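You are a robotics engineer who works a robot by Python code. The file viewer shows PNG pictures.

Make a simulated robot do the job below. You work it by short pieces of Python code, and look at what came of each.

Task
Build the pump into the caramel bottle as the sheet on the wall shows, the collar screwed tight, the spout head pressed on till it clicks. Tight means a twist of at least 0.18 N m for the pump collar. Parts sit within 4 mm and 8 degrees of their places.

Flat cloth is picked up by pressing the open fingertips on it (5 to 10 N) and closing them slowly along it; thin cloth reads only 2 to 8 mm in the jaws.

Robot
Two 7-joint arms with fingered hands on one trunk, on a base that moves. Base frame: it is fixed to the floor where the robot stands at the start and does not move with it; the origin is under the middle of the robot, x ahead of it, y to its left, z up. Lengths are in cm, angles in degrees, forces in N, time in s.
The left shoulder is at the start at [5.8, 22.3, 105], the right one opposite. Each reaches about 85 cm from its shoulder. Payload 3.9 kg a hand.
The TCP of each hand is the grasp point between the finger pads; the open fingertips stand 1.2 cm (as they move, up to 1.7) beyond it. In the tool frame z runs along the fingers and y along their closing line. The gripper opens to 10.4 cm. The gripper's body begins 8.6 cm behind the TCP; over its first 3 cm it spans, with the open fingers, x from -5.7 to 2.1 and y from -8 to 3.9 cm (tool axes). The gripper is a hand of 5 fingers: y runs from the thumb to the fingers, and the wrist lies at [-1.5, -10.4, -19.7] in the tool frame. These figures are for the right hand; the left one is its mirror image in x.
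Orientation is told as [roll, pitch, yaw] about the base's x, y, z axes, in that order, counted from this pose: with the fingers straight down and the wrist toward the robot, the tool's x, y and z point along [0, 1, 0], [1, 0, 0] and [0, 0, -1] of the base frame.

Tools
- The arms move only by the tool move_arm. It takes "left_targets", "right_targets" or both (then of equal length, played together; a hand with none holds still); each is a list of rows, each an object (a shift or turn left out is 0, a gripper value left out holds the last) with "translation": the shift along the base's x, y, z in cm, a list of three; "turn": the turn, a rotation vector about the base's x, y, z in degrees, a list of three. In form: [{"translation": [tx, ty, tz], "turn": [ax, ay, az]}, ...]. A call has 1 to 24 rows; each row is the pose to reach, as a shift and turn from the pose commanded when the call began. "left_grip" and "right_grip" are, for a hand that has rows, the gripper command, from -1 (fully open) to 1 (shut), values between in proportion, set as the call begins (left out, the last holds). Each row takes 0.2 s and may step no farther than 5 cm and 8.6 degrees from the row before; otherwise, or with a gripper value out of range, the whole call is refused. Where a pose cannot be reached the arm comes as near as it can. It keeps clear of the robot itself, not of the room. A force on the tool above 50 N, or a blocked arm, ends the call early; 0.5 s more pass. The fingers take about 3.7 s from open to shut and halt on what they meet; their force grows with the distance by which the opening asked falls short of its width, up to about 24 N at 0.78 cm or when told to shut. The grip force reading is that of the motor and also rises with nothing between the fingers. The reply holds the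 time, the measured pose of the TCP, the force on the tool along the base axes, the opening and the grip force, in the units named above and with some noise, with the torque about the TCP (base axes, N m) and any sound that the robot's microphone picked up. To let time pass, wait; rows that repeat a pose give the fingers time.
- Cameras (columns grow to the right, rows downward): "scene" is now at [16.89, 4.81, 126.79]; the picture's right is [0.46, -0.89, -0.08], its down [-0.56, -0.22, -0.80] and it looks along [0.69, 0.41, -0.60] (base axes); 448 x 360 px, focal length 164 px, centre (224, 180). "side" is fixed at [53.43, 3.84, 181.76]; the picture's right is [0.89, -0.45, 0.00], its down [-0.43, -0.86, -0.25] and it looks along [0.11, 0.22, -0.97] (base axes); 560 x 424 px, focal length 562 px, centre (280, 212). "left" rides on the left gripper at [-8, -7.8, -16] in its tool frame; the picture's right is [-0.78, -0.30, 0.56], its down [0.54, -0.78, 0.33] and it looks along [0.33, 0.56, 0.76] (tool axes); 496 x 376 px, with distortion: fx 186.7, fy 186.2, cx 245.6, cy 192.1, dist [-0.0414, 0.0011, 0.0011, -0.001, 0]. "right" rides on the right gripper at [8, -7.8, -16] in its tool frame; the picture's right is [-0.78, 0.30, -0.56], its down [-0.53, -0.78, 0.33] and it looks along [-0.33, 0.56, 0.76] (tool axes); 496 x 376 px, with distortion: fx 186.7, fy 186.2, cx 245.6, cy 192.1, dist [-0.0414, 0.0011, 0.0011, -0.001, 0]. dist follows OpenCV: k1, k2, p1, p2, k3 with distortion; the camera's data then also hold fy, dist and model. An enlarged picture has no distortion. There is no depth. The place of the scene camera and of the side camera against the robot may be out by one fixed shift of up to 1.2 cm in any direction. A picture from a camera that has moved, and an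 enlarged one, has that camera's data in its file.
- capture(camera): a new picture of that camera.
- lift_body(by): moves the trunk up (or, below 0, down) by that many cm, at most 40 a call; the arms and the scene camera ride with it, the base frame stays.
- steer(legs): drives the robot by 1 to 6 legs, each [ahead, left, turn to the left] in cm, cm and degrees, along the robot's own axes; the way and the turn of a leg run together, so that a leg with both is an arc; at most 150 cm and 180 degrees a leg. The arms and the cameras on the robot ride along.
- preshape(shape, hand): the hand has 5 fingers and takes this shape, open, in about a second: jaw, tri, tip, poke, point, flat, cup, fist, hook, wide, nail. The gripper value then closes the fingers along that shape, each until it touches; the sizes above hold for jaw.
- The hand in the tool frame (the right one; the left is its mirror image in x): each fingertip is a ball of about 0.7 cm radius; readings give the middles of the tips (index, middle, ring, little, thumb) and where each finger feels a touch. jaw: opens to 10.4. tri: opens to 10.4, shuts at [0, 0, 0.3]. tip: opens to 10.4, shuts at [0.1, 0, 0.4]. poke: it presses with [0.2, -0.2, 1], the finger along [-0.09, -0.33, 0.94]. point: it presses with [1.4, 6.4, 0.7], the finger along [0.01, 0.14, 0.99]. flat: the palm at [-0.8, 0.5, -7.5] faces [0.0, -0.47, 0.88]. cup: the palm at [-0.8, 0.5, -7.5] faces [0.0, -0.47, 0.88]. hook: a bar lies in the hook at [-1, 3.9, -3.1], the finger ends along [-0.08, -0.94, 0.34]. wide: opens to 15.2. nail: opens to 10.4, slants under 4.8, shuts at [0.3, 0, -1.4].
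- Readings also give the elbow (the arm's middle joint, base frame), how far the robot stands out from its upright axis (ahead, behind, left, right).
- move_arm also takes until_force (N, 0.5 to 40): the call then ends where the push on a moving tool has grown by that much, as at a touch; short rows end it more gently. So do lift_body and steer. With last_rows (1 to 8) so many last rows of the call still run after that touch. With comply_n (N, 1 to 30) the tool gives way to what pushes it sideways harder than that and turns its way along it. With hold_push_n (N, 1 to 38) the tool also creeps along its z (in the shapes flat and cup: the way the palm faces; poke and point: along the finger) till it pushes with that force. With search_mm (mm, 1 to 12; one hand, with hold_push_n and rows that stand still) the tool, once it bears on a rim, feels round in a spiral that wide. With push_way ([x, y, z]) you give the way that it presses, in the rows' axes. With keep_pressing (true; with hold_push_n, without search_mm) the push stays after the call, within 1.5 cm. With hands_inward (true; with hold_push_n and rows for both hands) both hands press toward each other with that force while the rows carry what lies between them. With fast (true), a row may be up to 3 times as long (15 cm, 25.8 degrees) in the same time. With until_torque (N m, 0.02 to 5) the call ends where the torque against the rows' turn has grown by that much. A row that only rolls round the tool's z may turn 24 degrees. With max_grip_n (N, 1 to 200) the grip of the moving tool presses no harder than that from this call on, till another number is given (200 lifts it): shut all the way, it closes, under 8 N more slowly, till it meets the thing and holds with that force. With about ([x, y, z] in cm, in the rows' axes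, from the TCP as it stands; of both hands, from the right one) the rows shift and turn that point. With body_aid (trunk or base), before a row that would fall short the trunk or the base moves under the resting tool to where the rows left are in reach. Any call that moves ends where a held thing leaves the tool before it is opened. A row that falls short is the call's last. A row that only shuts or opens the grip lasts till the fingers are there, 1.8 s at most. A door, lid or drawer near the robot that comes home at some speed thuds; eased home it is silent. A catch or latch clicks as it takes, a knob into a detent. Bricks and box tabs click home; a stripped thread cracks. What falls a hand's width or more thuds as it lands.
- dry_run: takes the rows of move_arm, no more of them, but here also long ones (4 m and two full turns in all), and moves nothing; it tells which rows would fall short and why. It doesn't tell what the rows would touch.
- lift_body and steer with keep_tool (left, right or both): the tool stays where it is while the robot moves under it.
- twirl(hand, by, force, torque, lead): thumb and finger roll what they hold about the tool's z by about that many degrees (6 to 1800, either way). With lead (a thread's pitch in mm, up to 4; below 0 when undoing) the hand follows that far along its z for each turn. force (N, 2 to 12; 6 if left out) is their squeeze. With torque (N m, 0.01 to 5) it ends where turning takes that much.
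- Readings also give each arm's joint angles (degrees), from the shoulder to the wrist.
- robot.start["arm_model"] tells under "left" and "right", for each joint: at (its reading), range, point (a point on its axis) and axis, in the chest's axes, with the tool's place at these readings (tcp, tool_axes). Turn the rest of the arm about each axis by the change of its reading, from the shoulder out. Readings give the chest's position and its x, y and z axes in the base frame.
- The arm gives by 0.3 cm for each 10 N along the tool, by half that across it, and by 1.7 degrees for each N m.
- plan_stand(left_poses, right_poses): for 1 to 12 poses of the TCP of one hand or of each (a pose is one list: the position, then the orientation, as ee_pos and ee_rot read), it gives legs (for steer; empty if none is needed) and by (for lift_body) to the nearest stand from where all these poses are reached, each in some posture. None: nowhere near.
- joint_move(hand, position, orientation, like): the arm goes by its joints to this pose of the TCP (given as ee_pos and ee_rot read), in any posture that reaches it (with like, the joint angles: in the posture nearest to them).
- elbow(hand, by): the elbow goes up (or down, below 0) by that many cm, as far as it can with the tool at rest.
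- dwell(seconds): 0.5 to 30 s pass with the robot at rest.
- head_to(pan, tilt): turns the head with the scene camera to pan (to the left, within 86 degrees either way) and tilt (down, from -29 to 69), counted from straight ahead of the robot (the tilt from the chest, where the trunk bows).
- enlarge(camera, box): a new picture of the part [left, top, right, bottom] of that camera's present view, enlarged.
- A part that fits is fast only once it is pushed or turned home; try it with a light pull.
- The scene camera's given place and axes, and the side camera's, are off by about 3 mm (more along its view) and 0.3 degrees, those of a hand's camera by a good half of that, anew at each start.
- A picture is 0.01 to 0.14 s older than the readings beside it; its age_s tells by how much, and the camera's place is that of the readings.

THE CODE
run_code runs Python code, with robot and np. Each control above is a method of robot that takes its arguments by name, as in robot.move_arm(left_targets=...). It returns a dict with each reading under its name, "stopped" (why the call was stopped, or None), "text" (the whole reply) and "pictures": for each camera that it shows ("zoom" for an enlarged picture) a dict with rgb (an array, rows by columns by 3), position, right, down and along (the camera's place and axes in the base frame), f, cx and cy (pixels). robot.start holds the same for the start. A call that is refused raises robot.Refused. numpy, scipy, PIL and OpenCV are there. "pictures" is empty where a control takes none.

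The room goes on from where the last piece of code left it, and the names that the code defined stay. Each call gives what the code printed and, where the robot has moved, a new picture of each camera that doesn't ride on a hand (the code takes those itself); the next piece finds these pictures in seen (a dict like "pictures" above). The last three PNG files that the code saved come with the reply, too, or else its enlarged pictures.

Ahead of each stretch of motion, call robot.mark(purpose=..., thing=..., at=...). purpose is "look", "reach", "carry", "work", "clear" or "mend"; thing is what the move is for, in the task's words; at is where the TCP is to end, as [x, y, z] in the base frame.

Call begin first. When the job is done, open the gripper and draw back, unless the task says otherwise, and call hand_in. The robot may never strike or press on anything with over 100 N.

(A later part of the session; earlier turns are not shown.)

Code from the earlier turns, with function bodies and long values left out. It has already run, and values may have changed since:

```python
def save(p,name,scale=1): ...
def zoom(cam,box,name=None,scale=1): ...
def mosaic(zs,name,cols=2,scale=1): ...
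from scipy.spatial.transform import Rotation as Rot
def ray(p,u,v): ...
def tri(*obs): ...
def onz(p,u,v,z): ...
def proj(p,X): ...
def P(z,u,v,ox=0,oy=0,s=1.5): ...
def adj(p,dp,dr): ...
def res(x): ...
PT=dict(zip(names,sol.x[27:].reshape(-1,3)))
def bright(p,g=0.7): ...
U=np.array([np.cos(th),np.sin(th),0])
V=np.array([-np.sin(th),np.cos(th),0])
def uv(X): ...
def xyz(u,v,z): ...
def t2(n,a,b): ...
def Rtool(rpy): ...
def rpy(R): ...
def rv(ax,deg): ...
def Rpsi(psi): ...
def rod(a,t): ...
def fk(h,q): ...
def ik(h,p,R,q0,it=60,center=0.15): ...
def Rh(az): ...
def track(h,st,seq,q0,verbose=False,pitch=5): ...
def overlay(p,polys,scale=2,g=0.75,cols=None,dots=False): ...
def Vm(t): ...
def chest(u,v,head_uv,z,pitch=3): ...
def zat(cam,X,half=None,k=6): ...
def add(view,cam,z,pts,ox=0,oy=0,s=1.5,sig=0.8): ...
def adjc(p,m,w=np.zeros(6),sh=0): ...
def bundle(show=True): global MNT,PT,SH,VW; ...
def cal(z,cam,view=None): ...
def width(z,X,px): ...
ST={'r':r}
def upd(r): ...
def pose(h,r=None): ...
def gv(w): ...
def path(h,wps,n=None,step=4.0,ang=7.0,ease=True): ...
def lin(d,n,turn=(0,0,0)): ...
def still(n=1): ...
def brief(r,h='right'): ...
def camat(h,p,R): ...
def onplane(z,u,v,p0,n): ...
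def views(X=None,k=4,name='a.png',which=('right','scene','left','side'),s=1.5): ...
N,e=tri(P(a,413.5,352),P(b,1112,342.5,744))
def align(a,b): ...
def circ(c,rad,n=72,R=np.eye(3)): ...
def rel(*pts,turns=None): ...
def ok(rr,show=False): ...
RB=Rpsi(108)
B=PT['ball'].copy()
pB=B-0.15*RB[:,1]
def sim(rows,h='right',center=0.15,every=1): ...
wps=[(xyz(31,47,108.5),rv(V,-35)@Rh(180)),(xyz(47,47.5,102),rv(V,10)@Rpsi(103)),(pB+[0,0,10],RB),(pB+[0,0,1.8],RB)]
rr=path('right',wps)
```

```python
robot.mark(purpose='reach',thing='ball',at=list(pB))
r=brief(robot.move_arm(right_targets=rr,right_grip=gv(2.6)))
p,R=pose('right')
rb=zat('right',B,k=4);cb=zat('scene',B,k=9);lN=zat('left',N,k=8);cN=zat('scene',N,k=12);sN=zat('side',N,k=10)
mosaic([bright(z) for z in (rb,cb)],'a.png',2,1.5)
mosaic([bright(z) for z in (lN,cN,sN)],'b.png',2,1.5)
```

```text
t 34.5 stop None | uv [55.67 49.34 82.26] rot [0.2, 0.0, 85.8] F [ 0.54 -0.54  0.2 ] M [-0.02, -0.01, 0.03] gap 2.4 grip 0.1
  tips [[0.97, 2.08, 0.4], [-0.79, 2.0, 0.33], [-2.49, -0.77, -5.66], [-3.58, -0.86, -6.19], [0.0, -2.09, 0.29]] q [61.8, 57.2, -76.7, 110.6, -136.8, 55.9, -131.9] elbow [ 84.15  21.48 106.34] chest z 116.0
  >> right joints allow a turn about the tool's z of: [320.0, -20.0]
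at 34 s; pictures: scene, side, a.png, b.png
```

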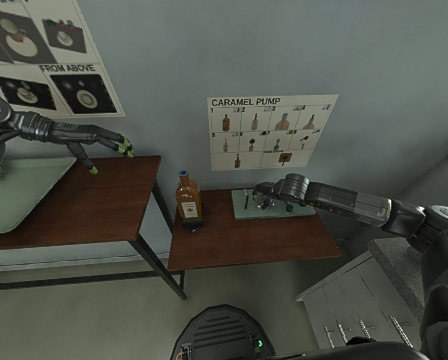

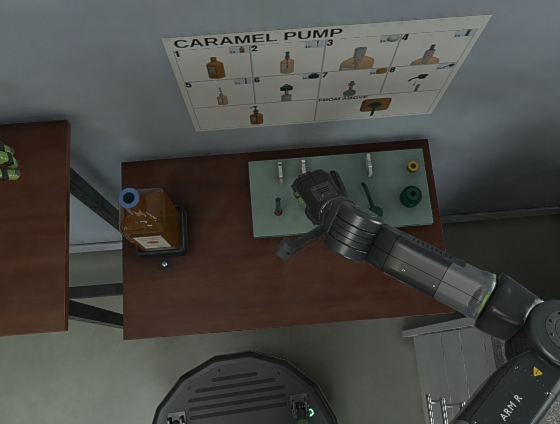

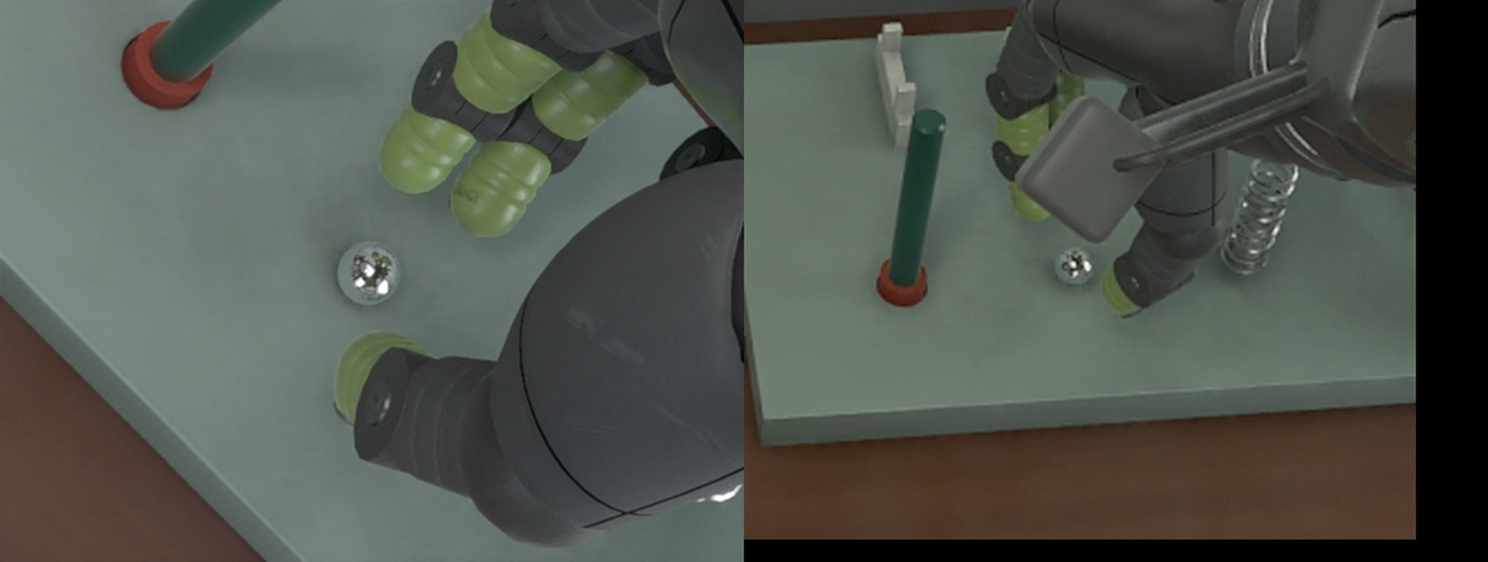

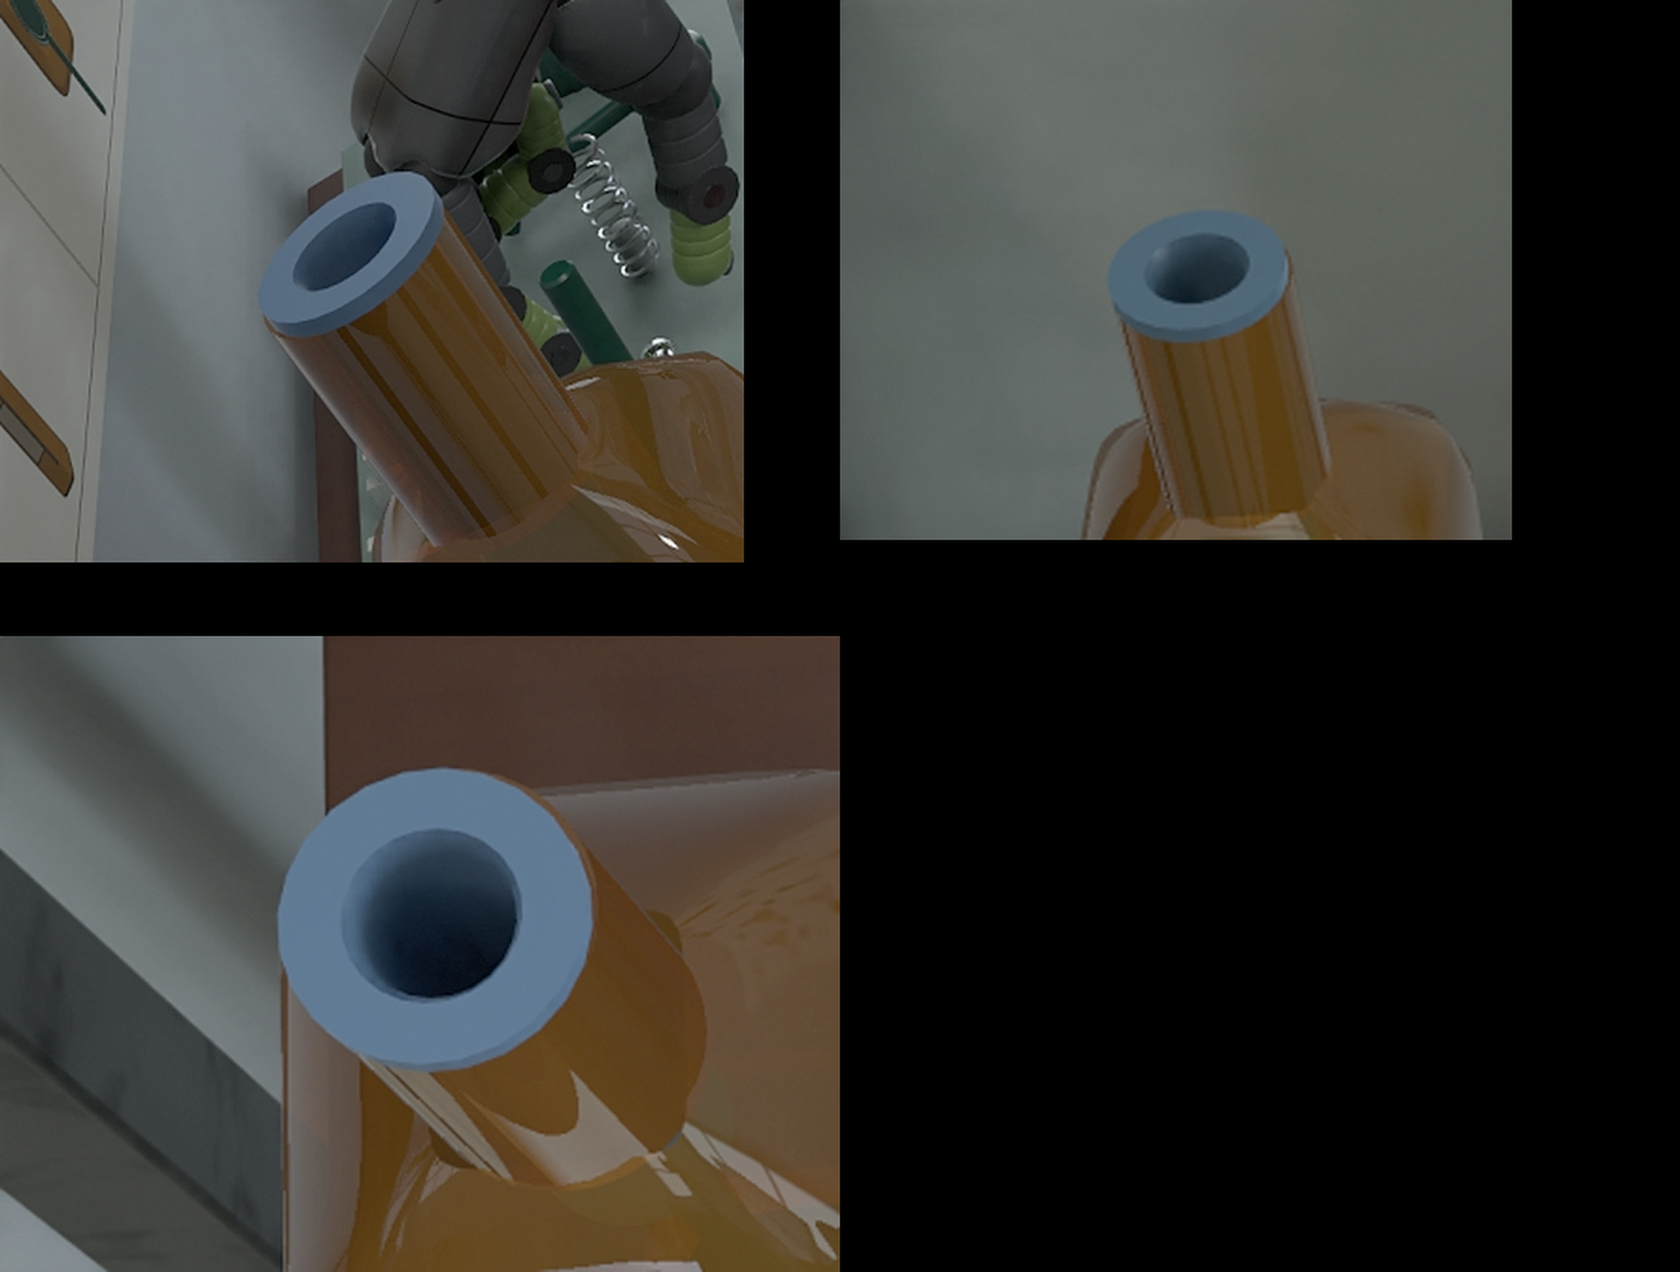

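```python
H,e=tri(P(cal(lN,'left',2),344,247),P(cal(cN,'scene',1),1197,268.5,840),P(cal(sN,'side',0),432.5,915.5,0,636));print('bore',uv(H),e,width(sN,H,180/1.5),width(sN,H,313/1.5))
q=cal(rb,'right')
Bx=onz(*P(q,369,273),B[2]);print('ball',uv(Bx),R.T@(Bx-p),R.T@(B-p))
for n,(u,v) in {'index':(414,158),'middle':(485,202)}.items(): print(n,R.T@(onz(*P(q,u,v),p[2]-0.37)-p))
print(width(q,p,69/1.5),width(q,B,64/1.5))
```

```text
bore [ 27.94  47.25 103.75] [0.07 0.05 0.03] 1.7539091294159004 3.0498530972620936
ball [55.4  49.64 80.08] [0.16 0.36 2.18] [0.09 0.28 2.18]
index [0.92 1.99 0.37]
middle [-0.78  2.02  0.37]
1.2137969340069596 1.2295240653382893
at 34 s; pictures: none, as the robot has not moved
```

```python
d=uv(R@np.array([0.1,0.19,0]))
rr=rel(*[(d[0],d[1],-z) for z in (0.5,1.0,1.25,1.4,1.52,1.62,1.72,1.8,1.88)])
r=brief(robot.move_arm(right_targets=rr,until_force=2))
p,R=pose('right');zs=views(B,which=('right','scene'))
print(R.T@(Bx-p))
```

```text
t 36.4 stop stopped in row 7 (right hand): the force on the tool changed by as much as was asked; the commanded pose now lies on the row's line, as far along as the tool got | uv [55.32 49.63 80.86] rot [0.2, 0.0, 85.8] F [-0.87  0.29  0.7 ] M [-0.03, 0.03, 0.06] gap 2.4 grip 0.1
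  tips [[0.97, 2.08, 0.4], [-0.79, 2.0, 0.33], [-2.49, -0.77, -5.66], [-3.58, -0.86, -6.19], [0.0, -2.09, 0.29]] q [60.5, 55.9, -77.2, 108.9, -138.6, 54.7, -131.3] elbow [ 83.74  21.86 105.15] chest z 116.0
  >> right_touch: [-, -, -, -, [0.39, -2.35, 1.23]]
  >> right joints allow a turn about the tool's z of: [330.0, -20.0]
  >> stopped in row 7 (right hand): the force on the tool changed by as much as was asked; the commanded pose now lies on the row's line, as far along as the tool got
[-0.08 -0.02  0.78]
at 36 s; pictures: scene, side, a.png
```

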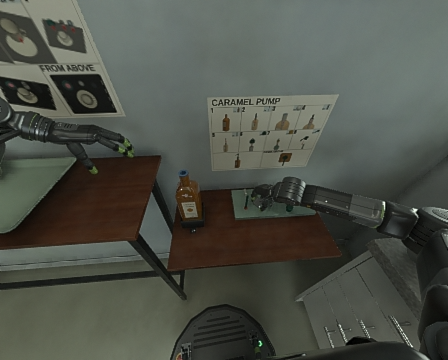

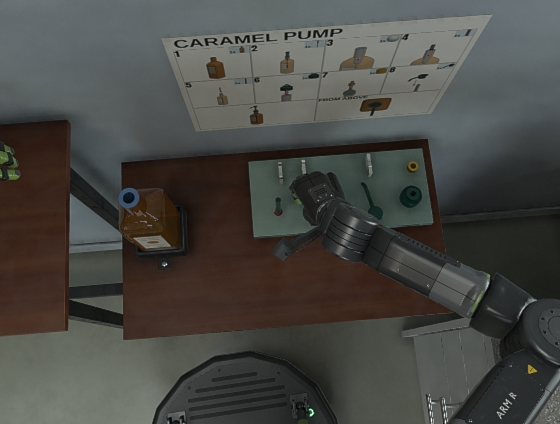

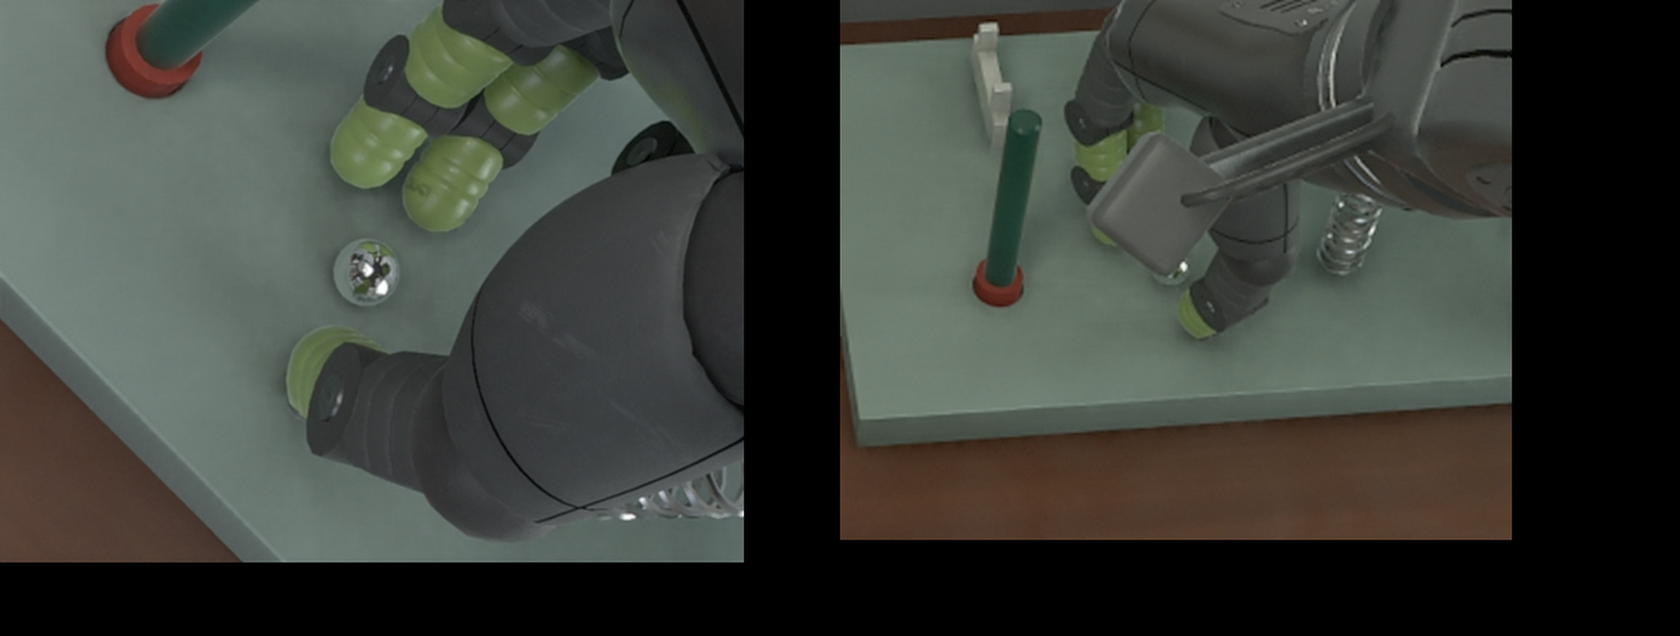

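```python
q=cal(zs['right'],'right')
bt=R.T@(onplane(*P(q,366.5,272.5),p+R[:,2]*0.74,R[:,2])-p);print(bt)
d=R@np.array([np.clip(bt[0]-0.04,-.15,.15),np.clip(bt[1]-0.15,-.2,.2),0])
rr=lin(d,3,R[:,0]*5)
robot.mark(purpose='reach',thing='ball',at=list(p+d))
r=brief(robot.move_arm(right_targets=rr+[rr[-1]]*5,about=list(R@np.array([0,-1.4,1.23])),right_grip=1,max_grip_n=5))
p,R=pose('right');zs=views(B,which=('right','scene'))
```

```text
[-0.05  0.01  0.74]
t 38.4 stop None | uv [55.4  49.81 80.79] rot [0.3, 5.1, 85.9] F [-0.41 -0.6   3.2 ] M [0.02, 0.0, 0.01] gap 0.14 grip 5.1
  tips [[0.9, 0.43, 0.45], [-0.81, 0.79, 0.4], [-2.49, -0.68, -6.16], [-3.57, -0.82, -6.79], [-0.01, -0.94, 0.33]] q [63.1, 53.9, -77.7, 105.7, -131.7, 58.2, -135.6] elbow [ 83.03  22.88 105.77] chest z 116.0
  >> right_mean force: [-0.14, 0.09, 3.21]
  >> right_touch: [[0.55, 0.21, 0.57], [-0.52, 0.48, 0.68], -, -, [0.0, -0.56, 0.47]]
  >> right joints allow a turn about the tool's z of: [320.0, -20.0]
at 38 s; pictures: scene, side, a.png
```

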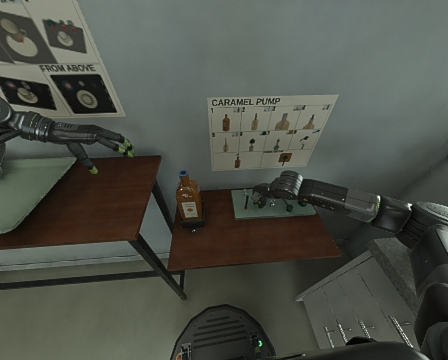

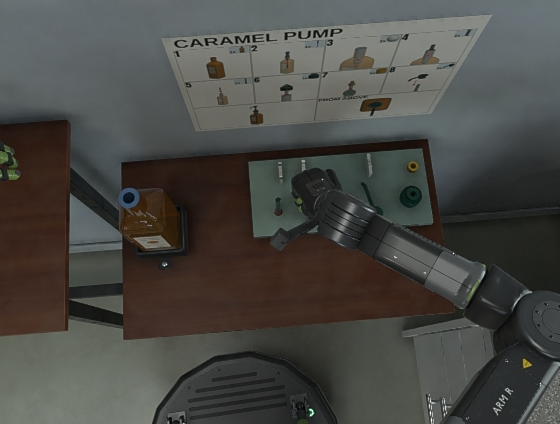

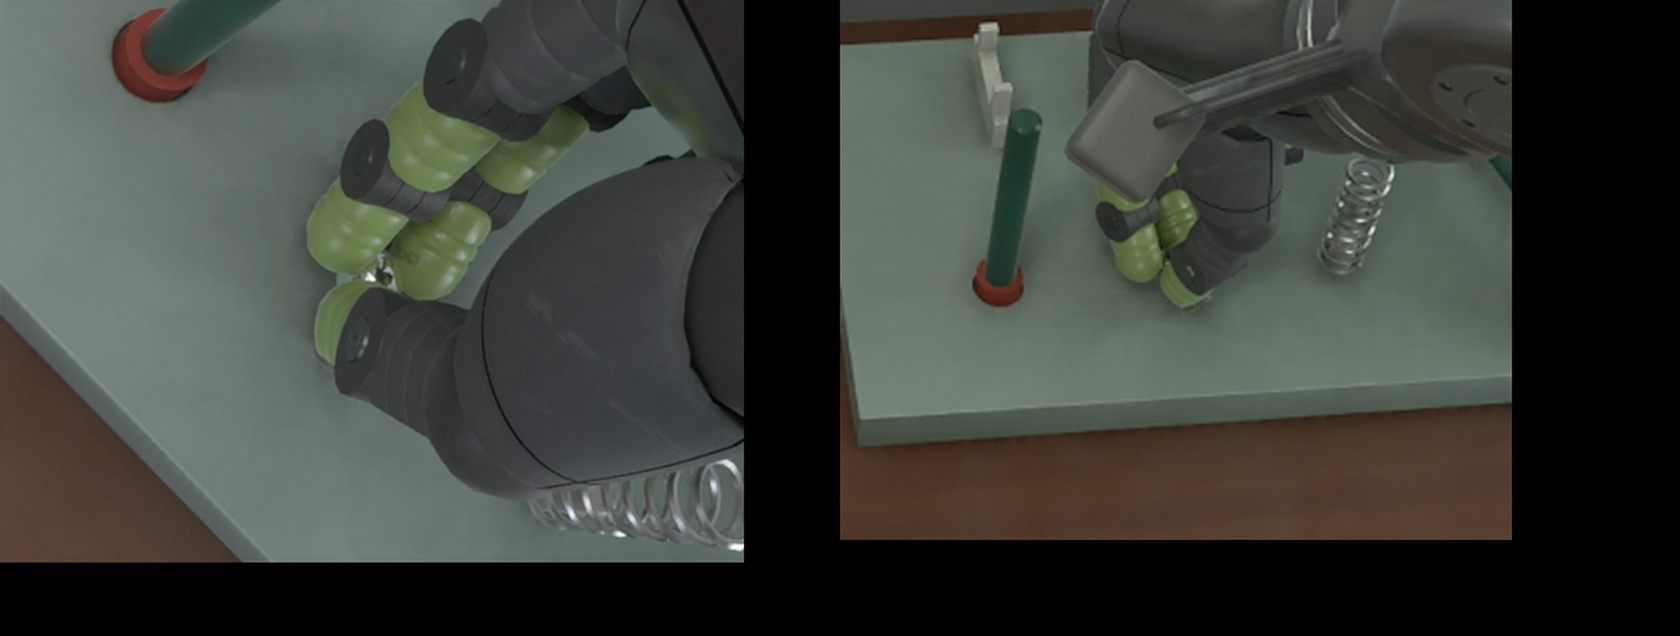

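```python
robot.mark(purpose='carry',thing='ball',at=list(H+[0,0,1.3]))
r=brief(robot.move_arm(right_targets=rel((0,0,.15),(0,0,.35),(0,0,.6))))
p,R=pose('right');zs=views(p+R[:,2]*.73,which=('right','scene'))
```

```text
t 39.3 stop None | uv [55.46 49.63 81.24] rot [0.3, 5.1, 85.9] F [ 0.26 -0.65  0.4 ] M [-0.02, -0.01, 0.01] gap 0.13 grip 4.7
  tips [[0.9, 0.43, 0.45], [-0.81, 0.79, 0.4], [-2.49, -0.57, -6.39], [-3.73, -0.61, -6.91], [0.14, -0.87, 0.26]] q [63.4, 54.2, -77.5, 106.3, -131.3, 58.6, -135.6] elbow [ 83.46  22.97 105.92] chest z 116.0
  >> right_touch: [[0.53, 0.31, 0.58], [-0.35, 0.51, 0.84], -, -, [-0.02, -0.45, 0.55]]
  >> right joints allow a turn about the tool's z of: [320.0, -20.0]
at 39 s; pictures: scene, side, a.png
```

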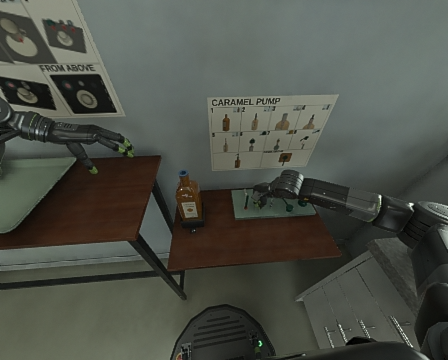

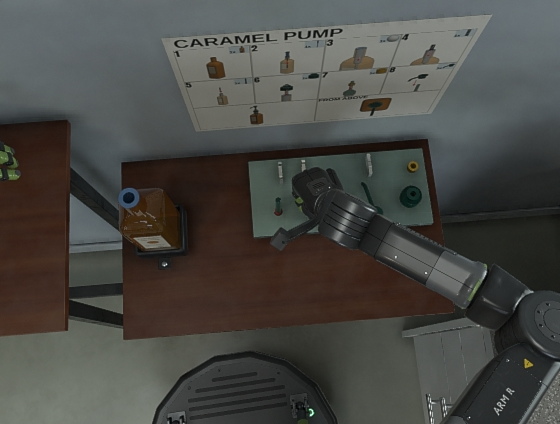

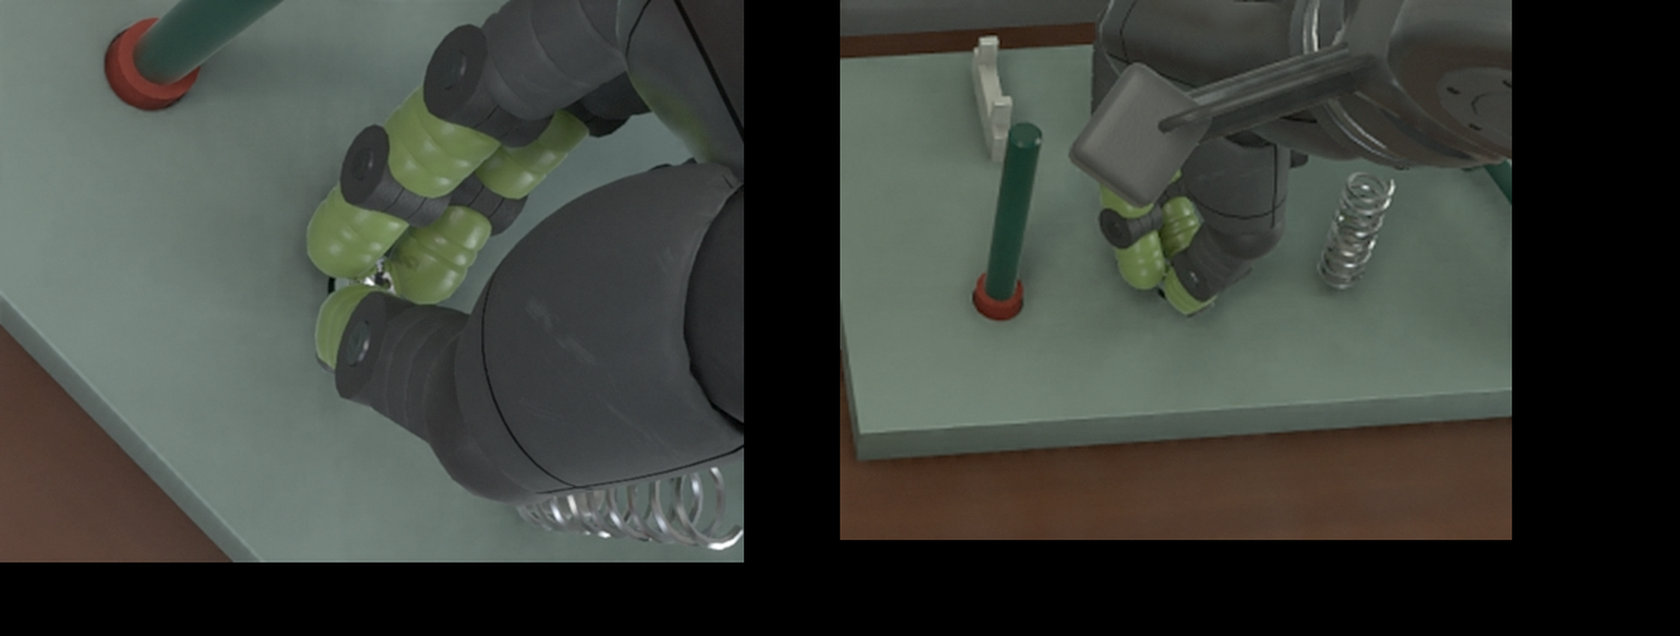

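```python
z1=zat('right',p+R[:,2]*.73,k=12)
r=brief(robot.dwell(seconds=1.0))
z2=zat('right',p+R[:,2]*.73,k=12);print(z1['cx'],z2['cx'],z1['cy'],z2['cy'])
mosaic([bright(z1),bright(z2)],'a.png',2,1.5)
RN=rv(Rpsi(105)[:,0],4)@Rpsi(105)
pN=H+[0,0,2.6]-RN@np.array([0,0,.8])
rr=path('right',[(p+[0,0,9],R),(xyz(47,49,103),RN),(xyz(34,47.7,108),RN),(pN,RN)],step=3.3);print(len(rr));sim(rr,every=2,center=.03);ok(rr,True)
```

```text
t 40.3 stop None | uv [55.46 49.64 81.25] rot [0.4, 5.1, 86.0] F [ 0.07  0.35 -0.6 ] M [-0.02, -0.03, -0.02] gap 0.13 grip 4.9
  tips [[0.9, 0.43, 0.45], [-0.81, 0.79, 0.4], [-2.49, -0.57, -6.39], [-3.73, -0.61, -6.91], [0.14, -0.87, 0.26]] q [63.4, 54.2, -77.5, 106.3, -131.3, 58.6, -135.6] elbow [ 83.46  22.97 105.92] chest z 116.0
  >> right_mean force: [-0.08, -0.1, 0.27]
  >> right_touch: [[0.55, 0.25, 0.62], [-0.34, 0.52, 0.79], -, -, [0.03, -0.45, 0.63]]
345.5 345.5 -228.0 -228.0
16
[55.5 49.6 82.4] [  65.   55.  -78.  107. -130.   59. -136.] 0.0 34 elb [ 83.  23. 107.] counter 15.2
[55.5 49.6 88. ] [  72.   56.  -78.  110. -123.   65. -137.] 0.0 34 elb [ 84.  23. 109.] counter 17.8
[54.4 49.6 94.3] [  81.   55.  -76.  112. -117.   72. -136.] 0.0 32 elb [ 83.  25. 112.] counter 20.5
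[50.8 49.3 99.6] [  88.   50.  -77.  112. -114.   79. -130.] 0.0 32 elb [ 81.  27. 115.] counter 23.0
[ 45.9  48.9 103.7] [  96.   41.  -78.  110. -111.   84. -123.] 0.0 31 elb [ 77.  30. 118.] counter 26.6
[ 40.2  48.3 106.7] [ 102.   32.  -81.  106. -108.   86. -118.] 0.0 29 elb [ 73.  32. 121.] counter 31.2
[ 34.   47.7 108. ] [ 107.   22.  -85.  100. -106.   85. -113.] 0.0 30 elb [ 67.  34. 124.] counter 35.9
[ 28.7  47.3 107.4] [ 109.   13.  -88.   94. -105.   83. -109.] 0.0 32 elb [ 62.  34. 125.] counter 39.4
[ 27.9  47.3 107.2] [ 110.   12.  -89.   93. -104.   82. -109.] 0.0 33 elb [ 62.  34. 125.] counter 40.1
every row is in reach
right fingertips at the last pose, as now bent (base frame): [[42.8, 33.9, 106.7], [44.5, 34.1, 106.7], [46.1, 32.9, 113.6], [47.2, 32.8, 114.1], [43.4, 32.5, 106.9]]
at 40 s; pictures: scene, side, a.png
```

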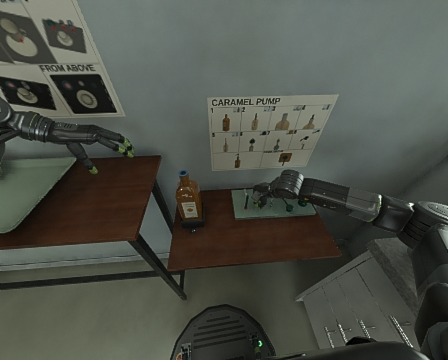

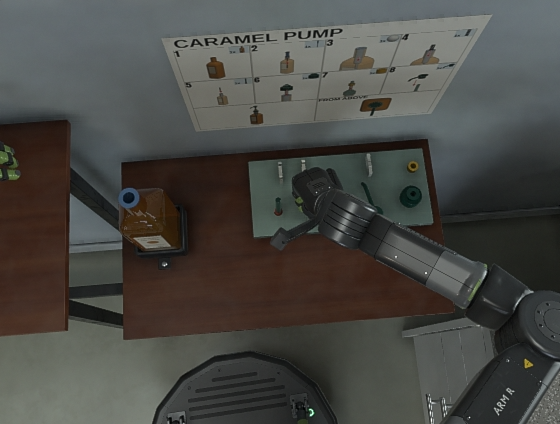

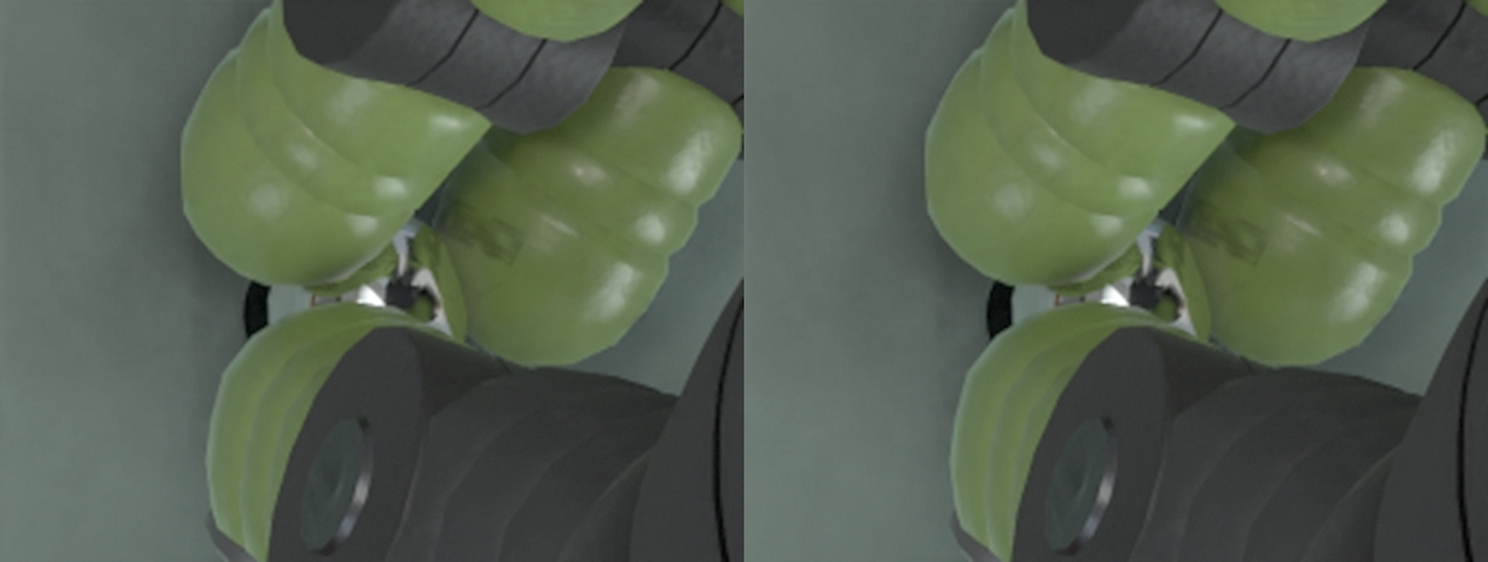

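```python
pN=H+[0,0,1.7]-RN@np.array([0,0,.8])
rr=path('right',[(p+[0,0,9],R),(xyz(47,49,102.5),RN),(xyz(34,47.7,107.3),RN),(pN,RN)],step=3.2)
assert ok(rr)
r=brief(robot.move_arm(right_targets=rr))
p,R=pose('right')
def look(C,dz=1.2,rad=0.87,kl=8,kc=12,kr=5,top=8,name='a.png'):
    global lN,cN,rN
    lN=zat('left',C+[0,0,dz],k=kl);cN=zat('scene',C+[0,0,dz],k=kc);rN=zat('right',C+[0,0,dz],k=kr)
    axl=np.array([C+[0,0,z] for z in np.arange(0,top,.5)])
    mosaic([overlay(cal(z,c,v),[axl,circ(C,rad,24)],1.5,dots=True) for z,c,v in((lN,'left',2),(cN,'scene',1),(rN,'right',None))],name,2)
look(H)
```

```text
t 42.4 stop stopped in row 9 (right hand): the held thing left the tool; the commanded pose is now the measured one | uv [ 47.56  48.93 101.83] rot [-0.6, 4.1, 83.2] F [-0.11  0.28  0.3 ] M [-0.02, -0.02, 0.01] gap 0.0 grip 2.7
  tips [[0.84, 0.31, 0.39], [-0.93, 0.46, 0.25], [-2.56, -0.5, -6.39], [-3.73, -0.61, -6.91], [-0.01, -0.51, 0.15]] q [86.1, 43.0, -68.9, 112.0, -115.9, 88.0, -127.2] elbow [ 78.23  29.54 113.54] chest z 115.96
  >> right joints allow a turn about the tool's z of: [320.0, -30.0]
  >> heard: thud
  >> stopped in row 9 (right hand): the held thing left the tool; the commanded pose is now the measured one
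at 43 s; pictures: scene, side, a.png
```

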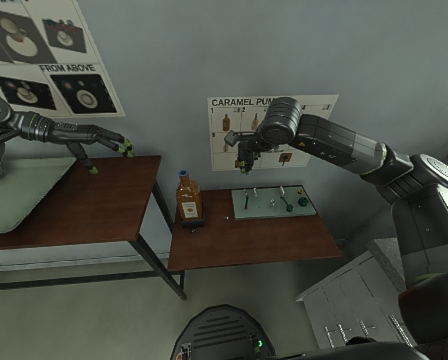

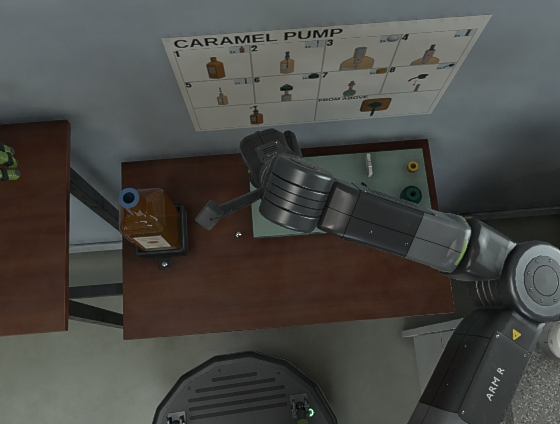

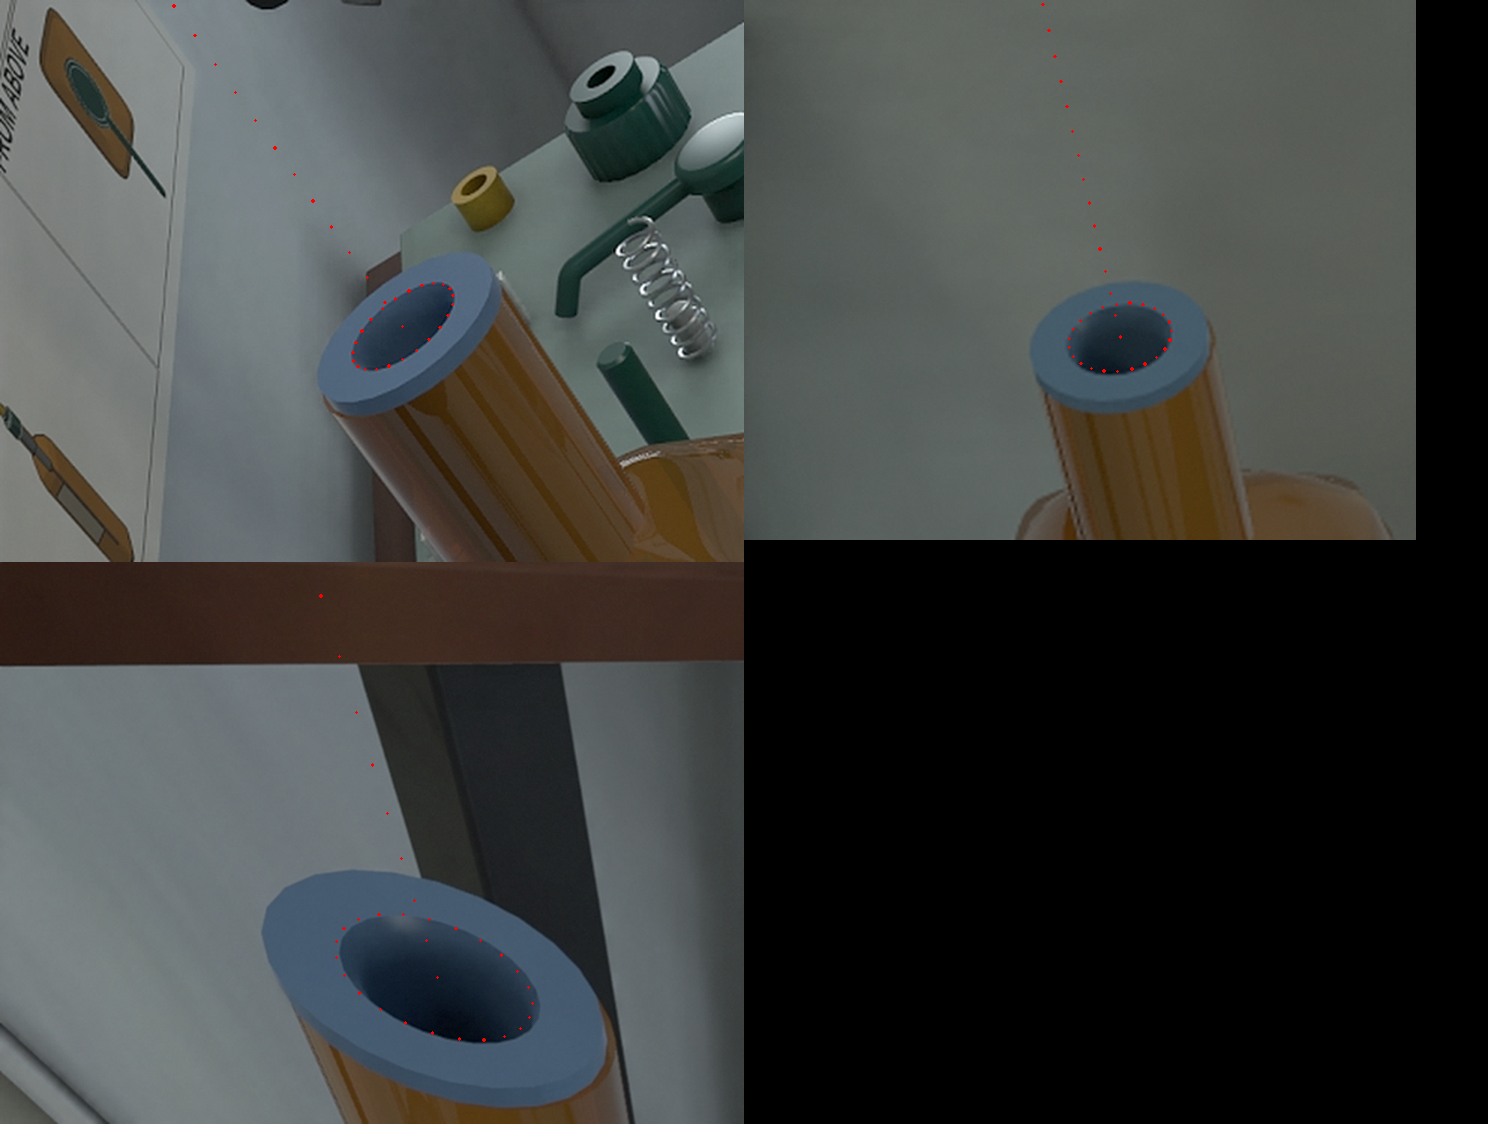

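```python
sb=zoom('side',[200,205,280,265]);cb=zoom('scene',[207,198,257,238]);sb2=zoom('side',[200,205,280,265])
mosaic([bright(z) for z in (sb,cb,sb2)],'a.png',2,1.5)
```

```text
at 44 s; pictures: a.png
```

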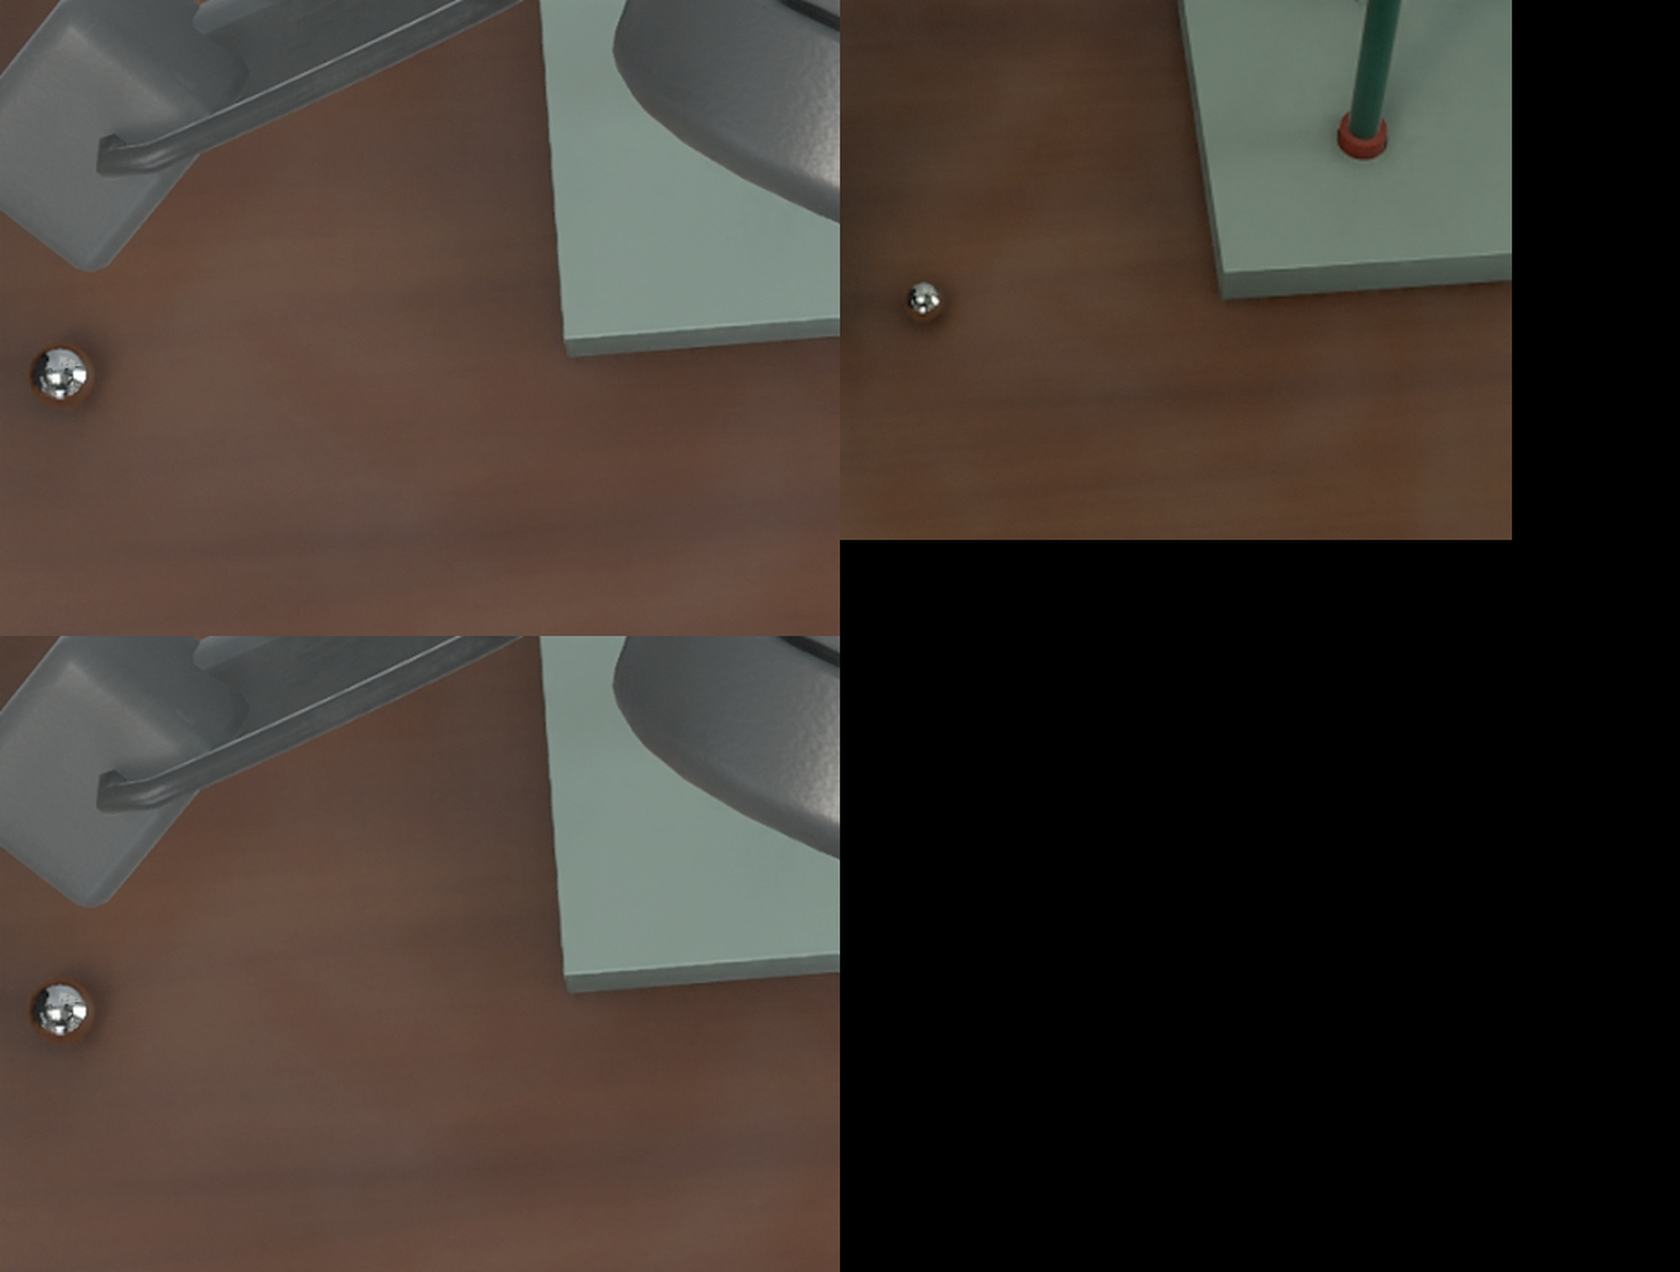

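```python
B2,e=tri(P(cal(sb,'side',0),61,376),P(cal(cb,'scene',1),924.5,302,840));print(uv(B2),e)
sb=zat('side',B2-3*U,k=5);cb=zat('scene',B2-3*U+[0,0,3],k=6);rb=zat('right',B2,k=4);R1=robot.capture(camera='right')['pictures']['right']
mosaic([overlay(cal(sb,'side',0),[B2],1.5,0.6),overlay(cal(cb,'scene',1),[B2],1.5,0.6),overlay(cal(rb,'right'),[B2],1.5,.6),overlay(R1,[B2],1.5)],'a.png',2)
```

```text
[35.91 45.38 78.57] [0.03 0.03]
at 44 s; pictures: a.png
```

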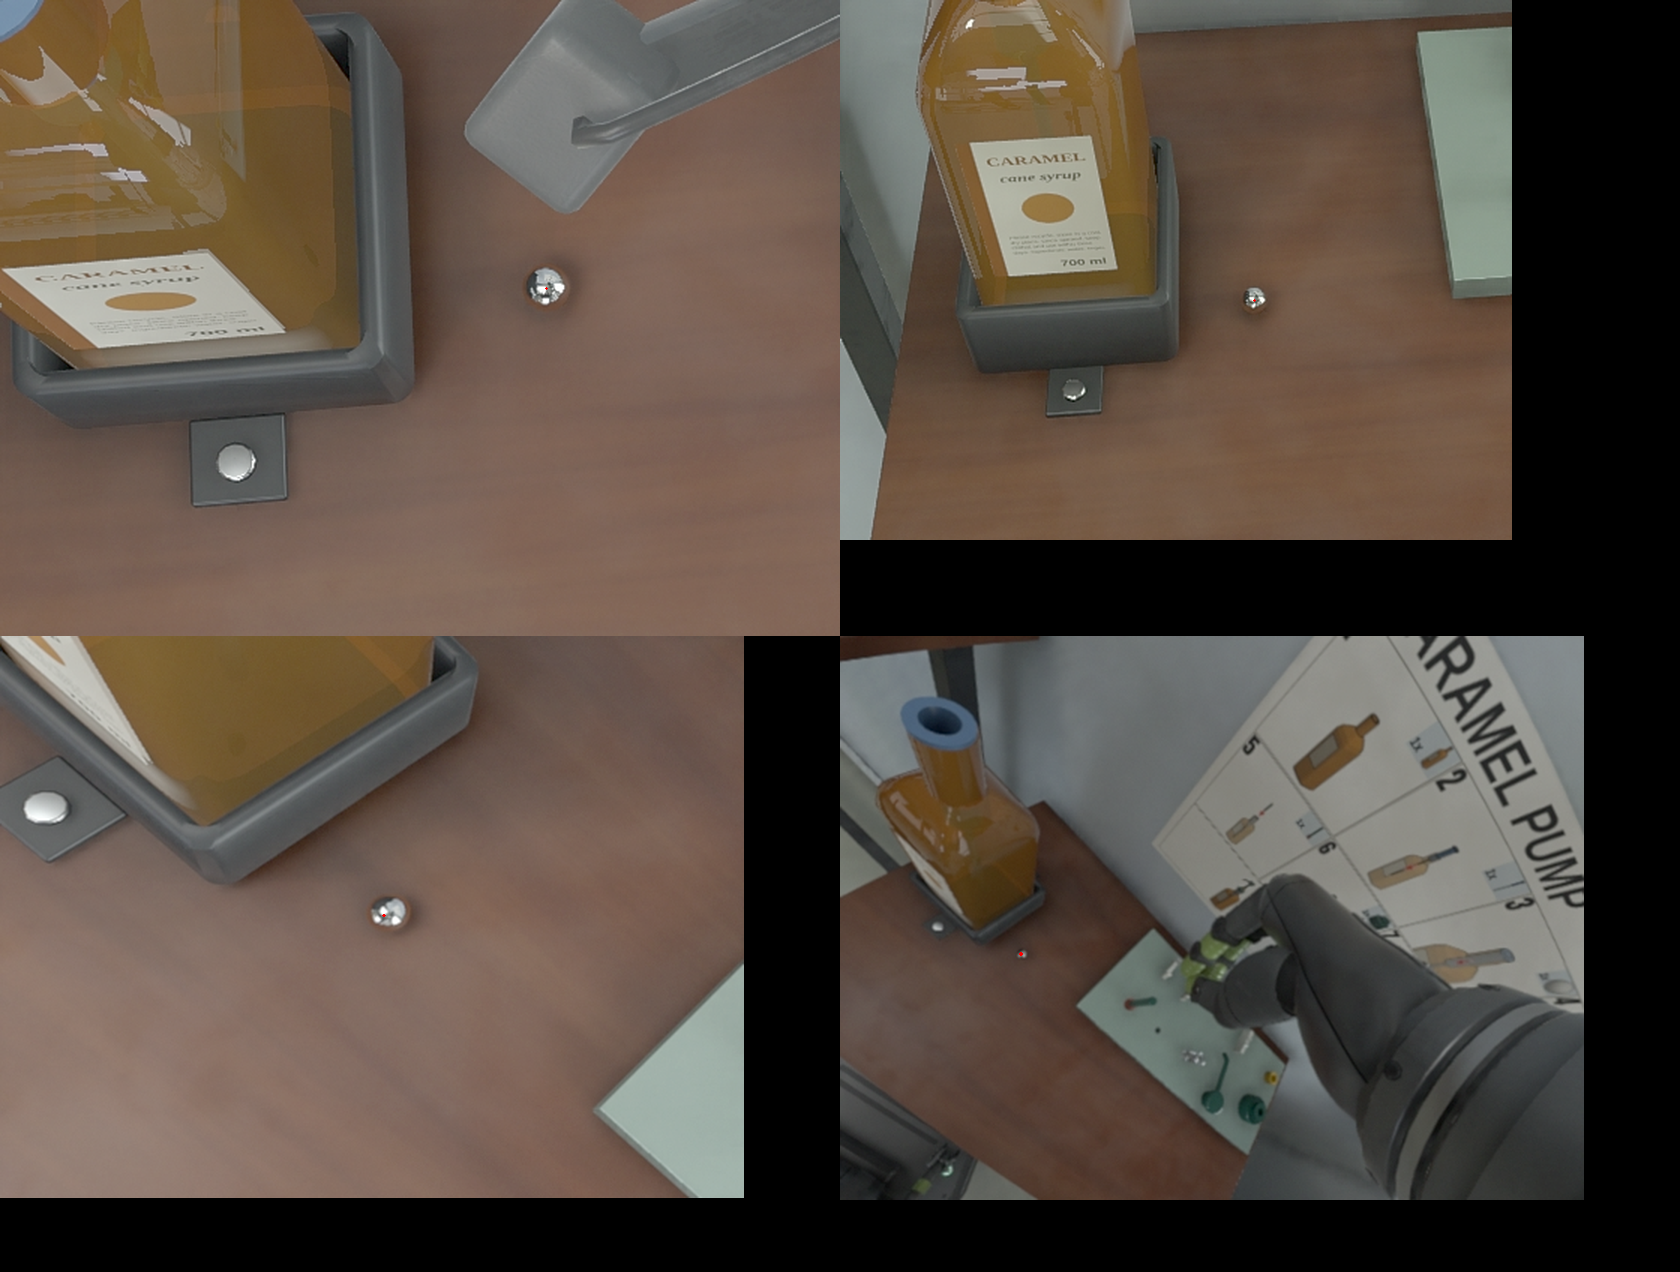

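```python
B2=xyz(35.96,45.42,78.6)
RB=Rpsi(98)
print(ok(path('right',[(xyz(39,42.3,86),RB),(B2+[0,0,3],RB),(B2+[0,0,-1.4],RB)]),True))
sim(path('right',[(xyz(39,42.3,86),RB),(B2+[0,0,3],RB),(B2+[0,0,-1.4],RB)]),center=.02,every=2)
```

```text
every row is in reach
right fingertips at the last pose, as now bent (base frame): [[49.7, 29.1, 76.9], [51.4, 28.8, 76.9], [52.8, 27.4, 83.3], [53.9, 27.0, 83.9], [50.3, 28.0, 77.0]]
True
[ 47.   48.2 100.9] [  86.   43.  -71.  114. -117.   87. -124.] 0.0 28 elb [ 78.  30. 113.] counter 22.4
[44.1 45.2 95.8] [  83.   40.  -79.  121. -127.   87. -110.] 0.0 23 elb [ 77.  30. 112.] counter 21.1
[40.6 43.  89.5] [  79.   34.  -88.  122. -139.   87.  -97.] 0.0 22 elb [ 74.  31. 109.] counter 19.7
[37.  44.  83.6] [  76.   27.  -95.  113. -146.   81.  -92.] 0.0 18 elb [ 70.  33. 107.] counter 20.2
[36.  45.4 78.1] [  74.   23. -101.  104. -150.   74.  -90.] 0.0 14 elb [ 68.  33. 105.] counter 20.3
[36.  45.4 77.2] [  74.   23. -103.  103. -151.   73.  -88.] 0.0 13 elb [ 68.  33. 105.] counter 20.5
at 44 s; pictures: scene, side
```

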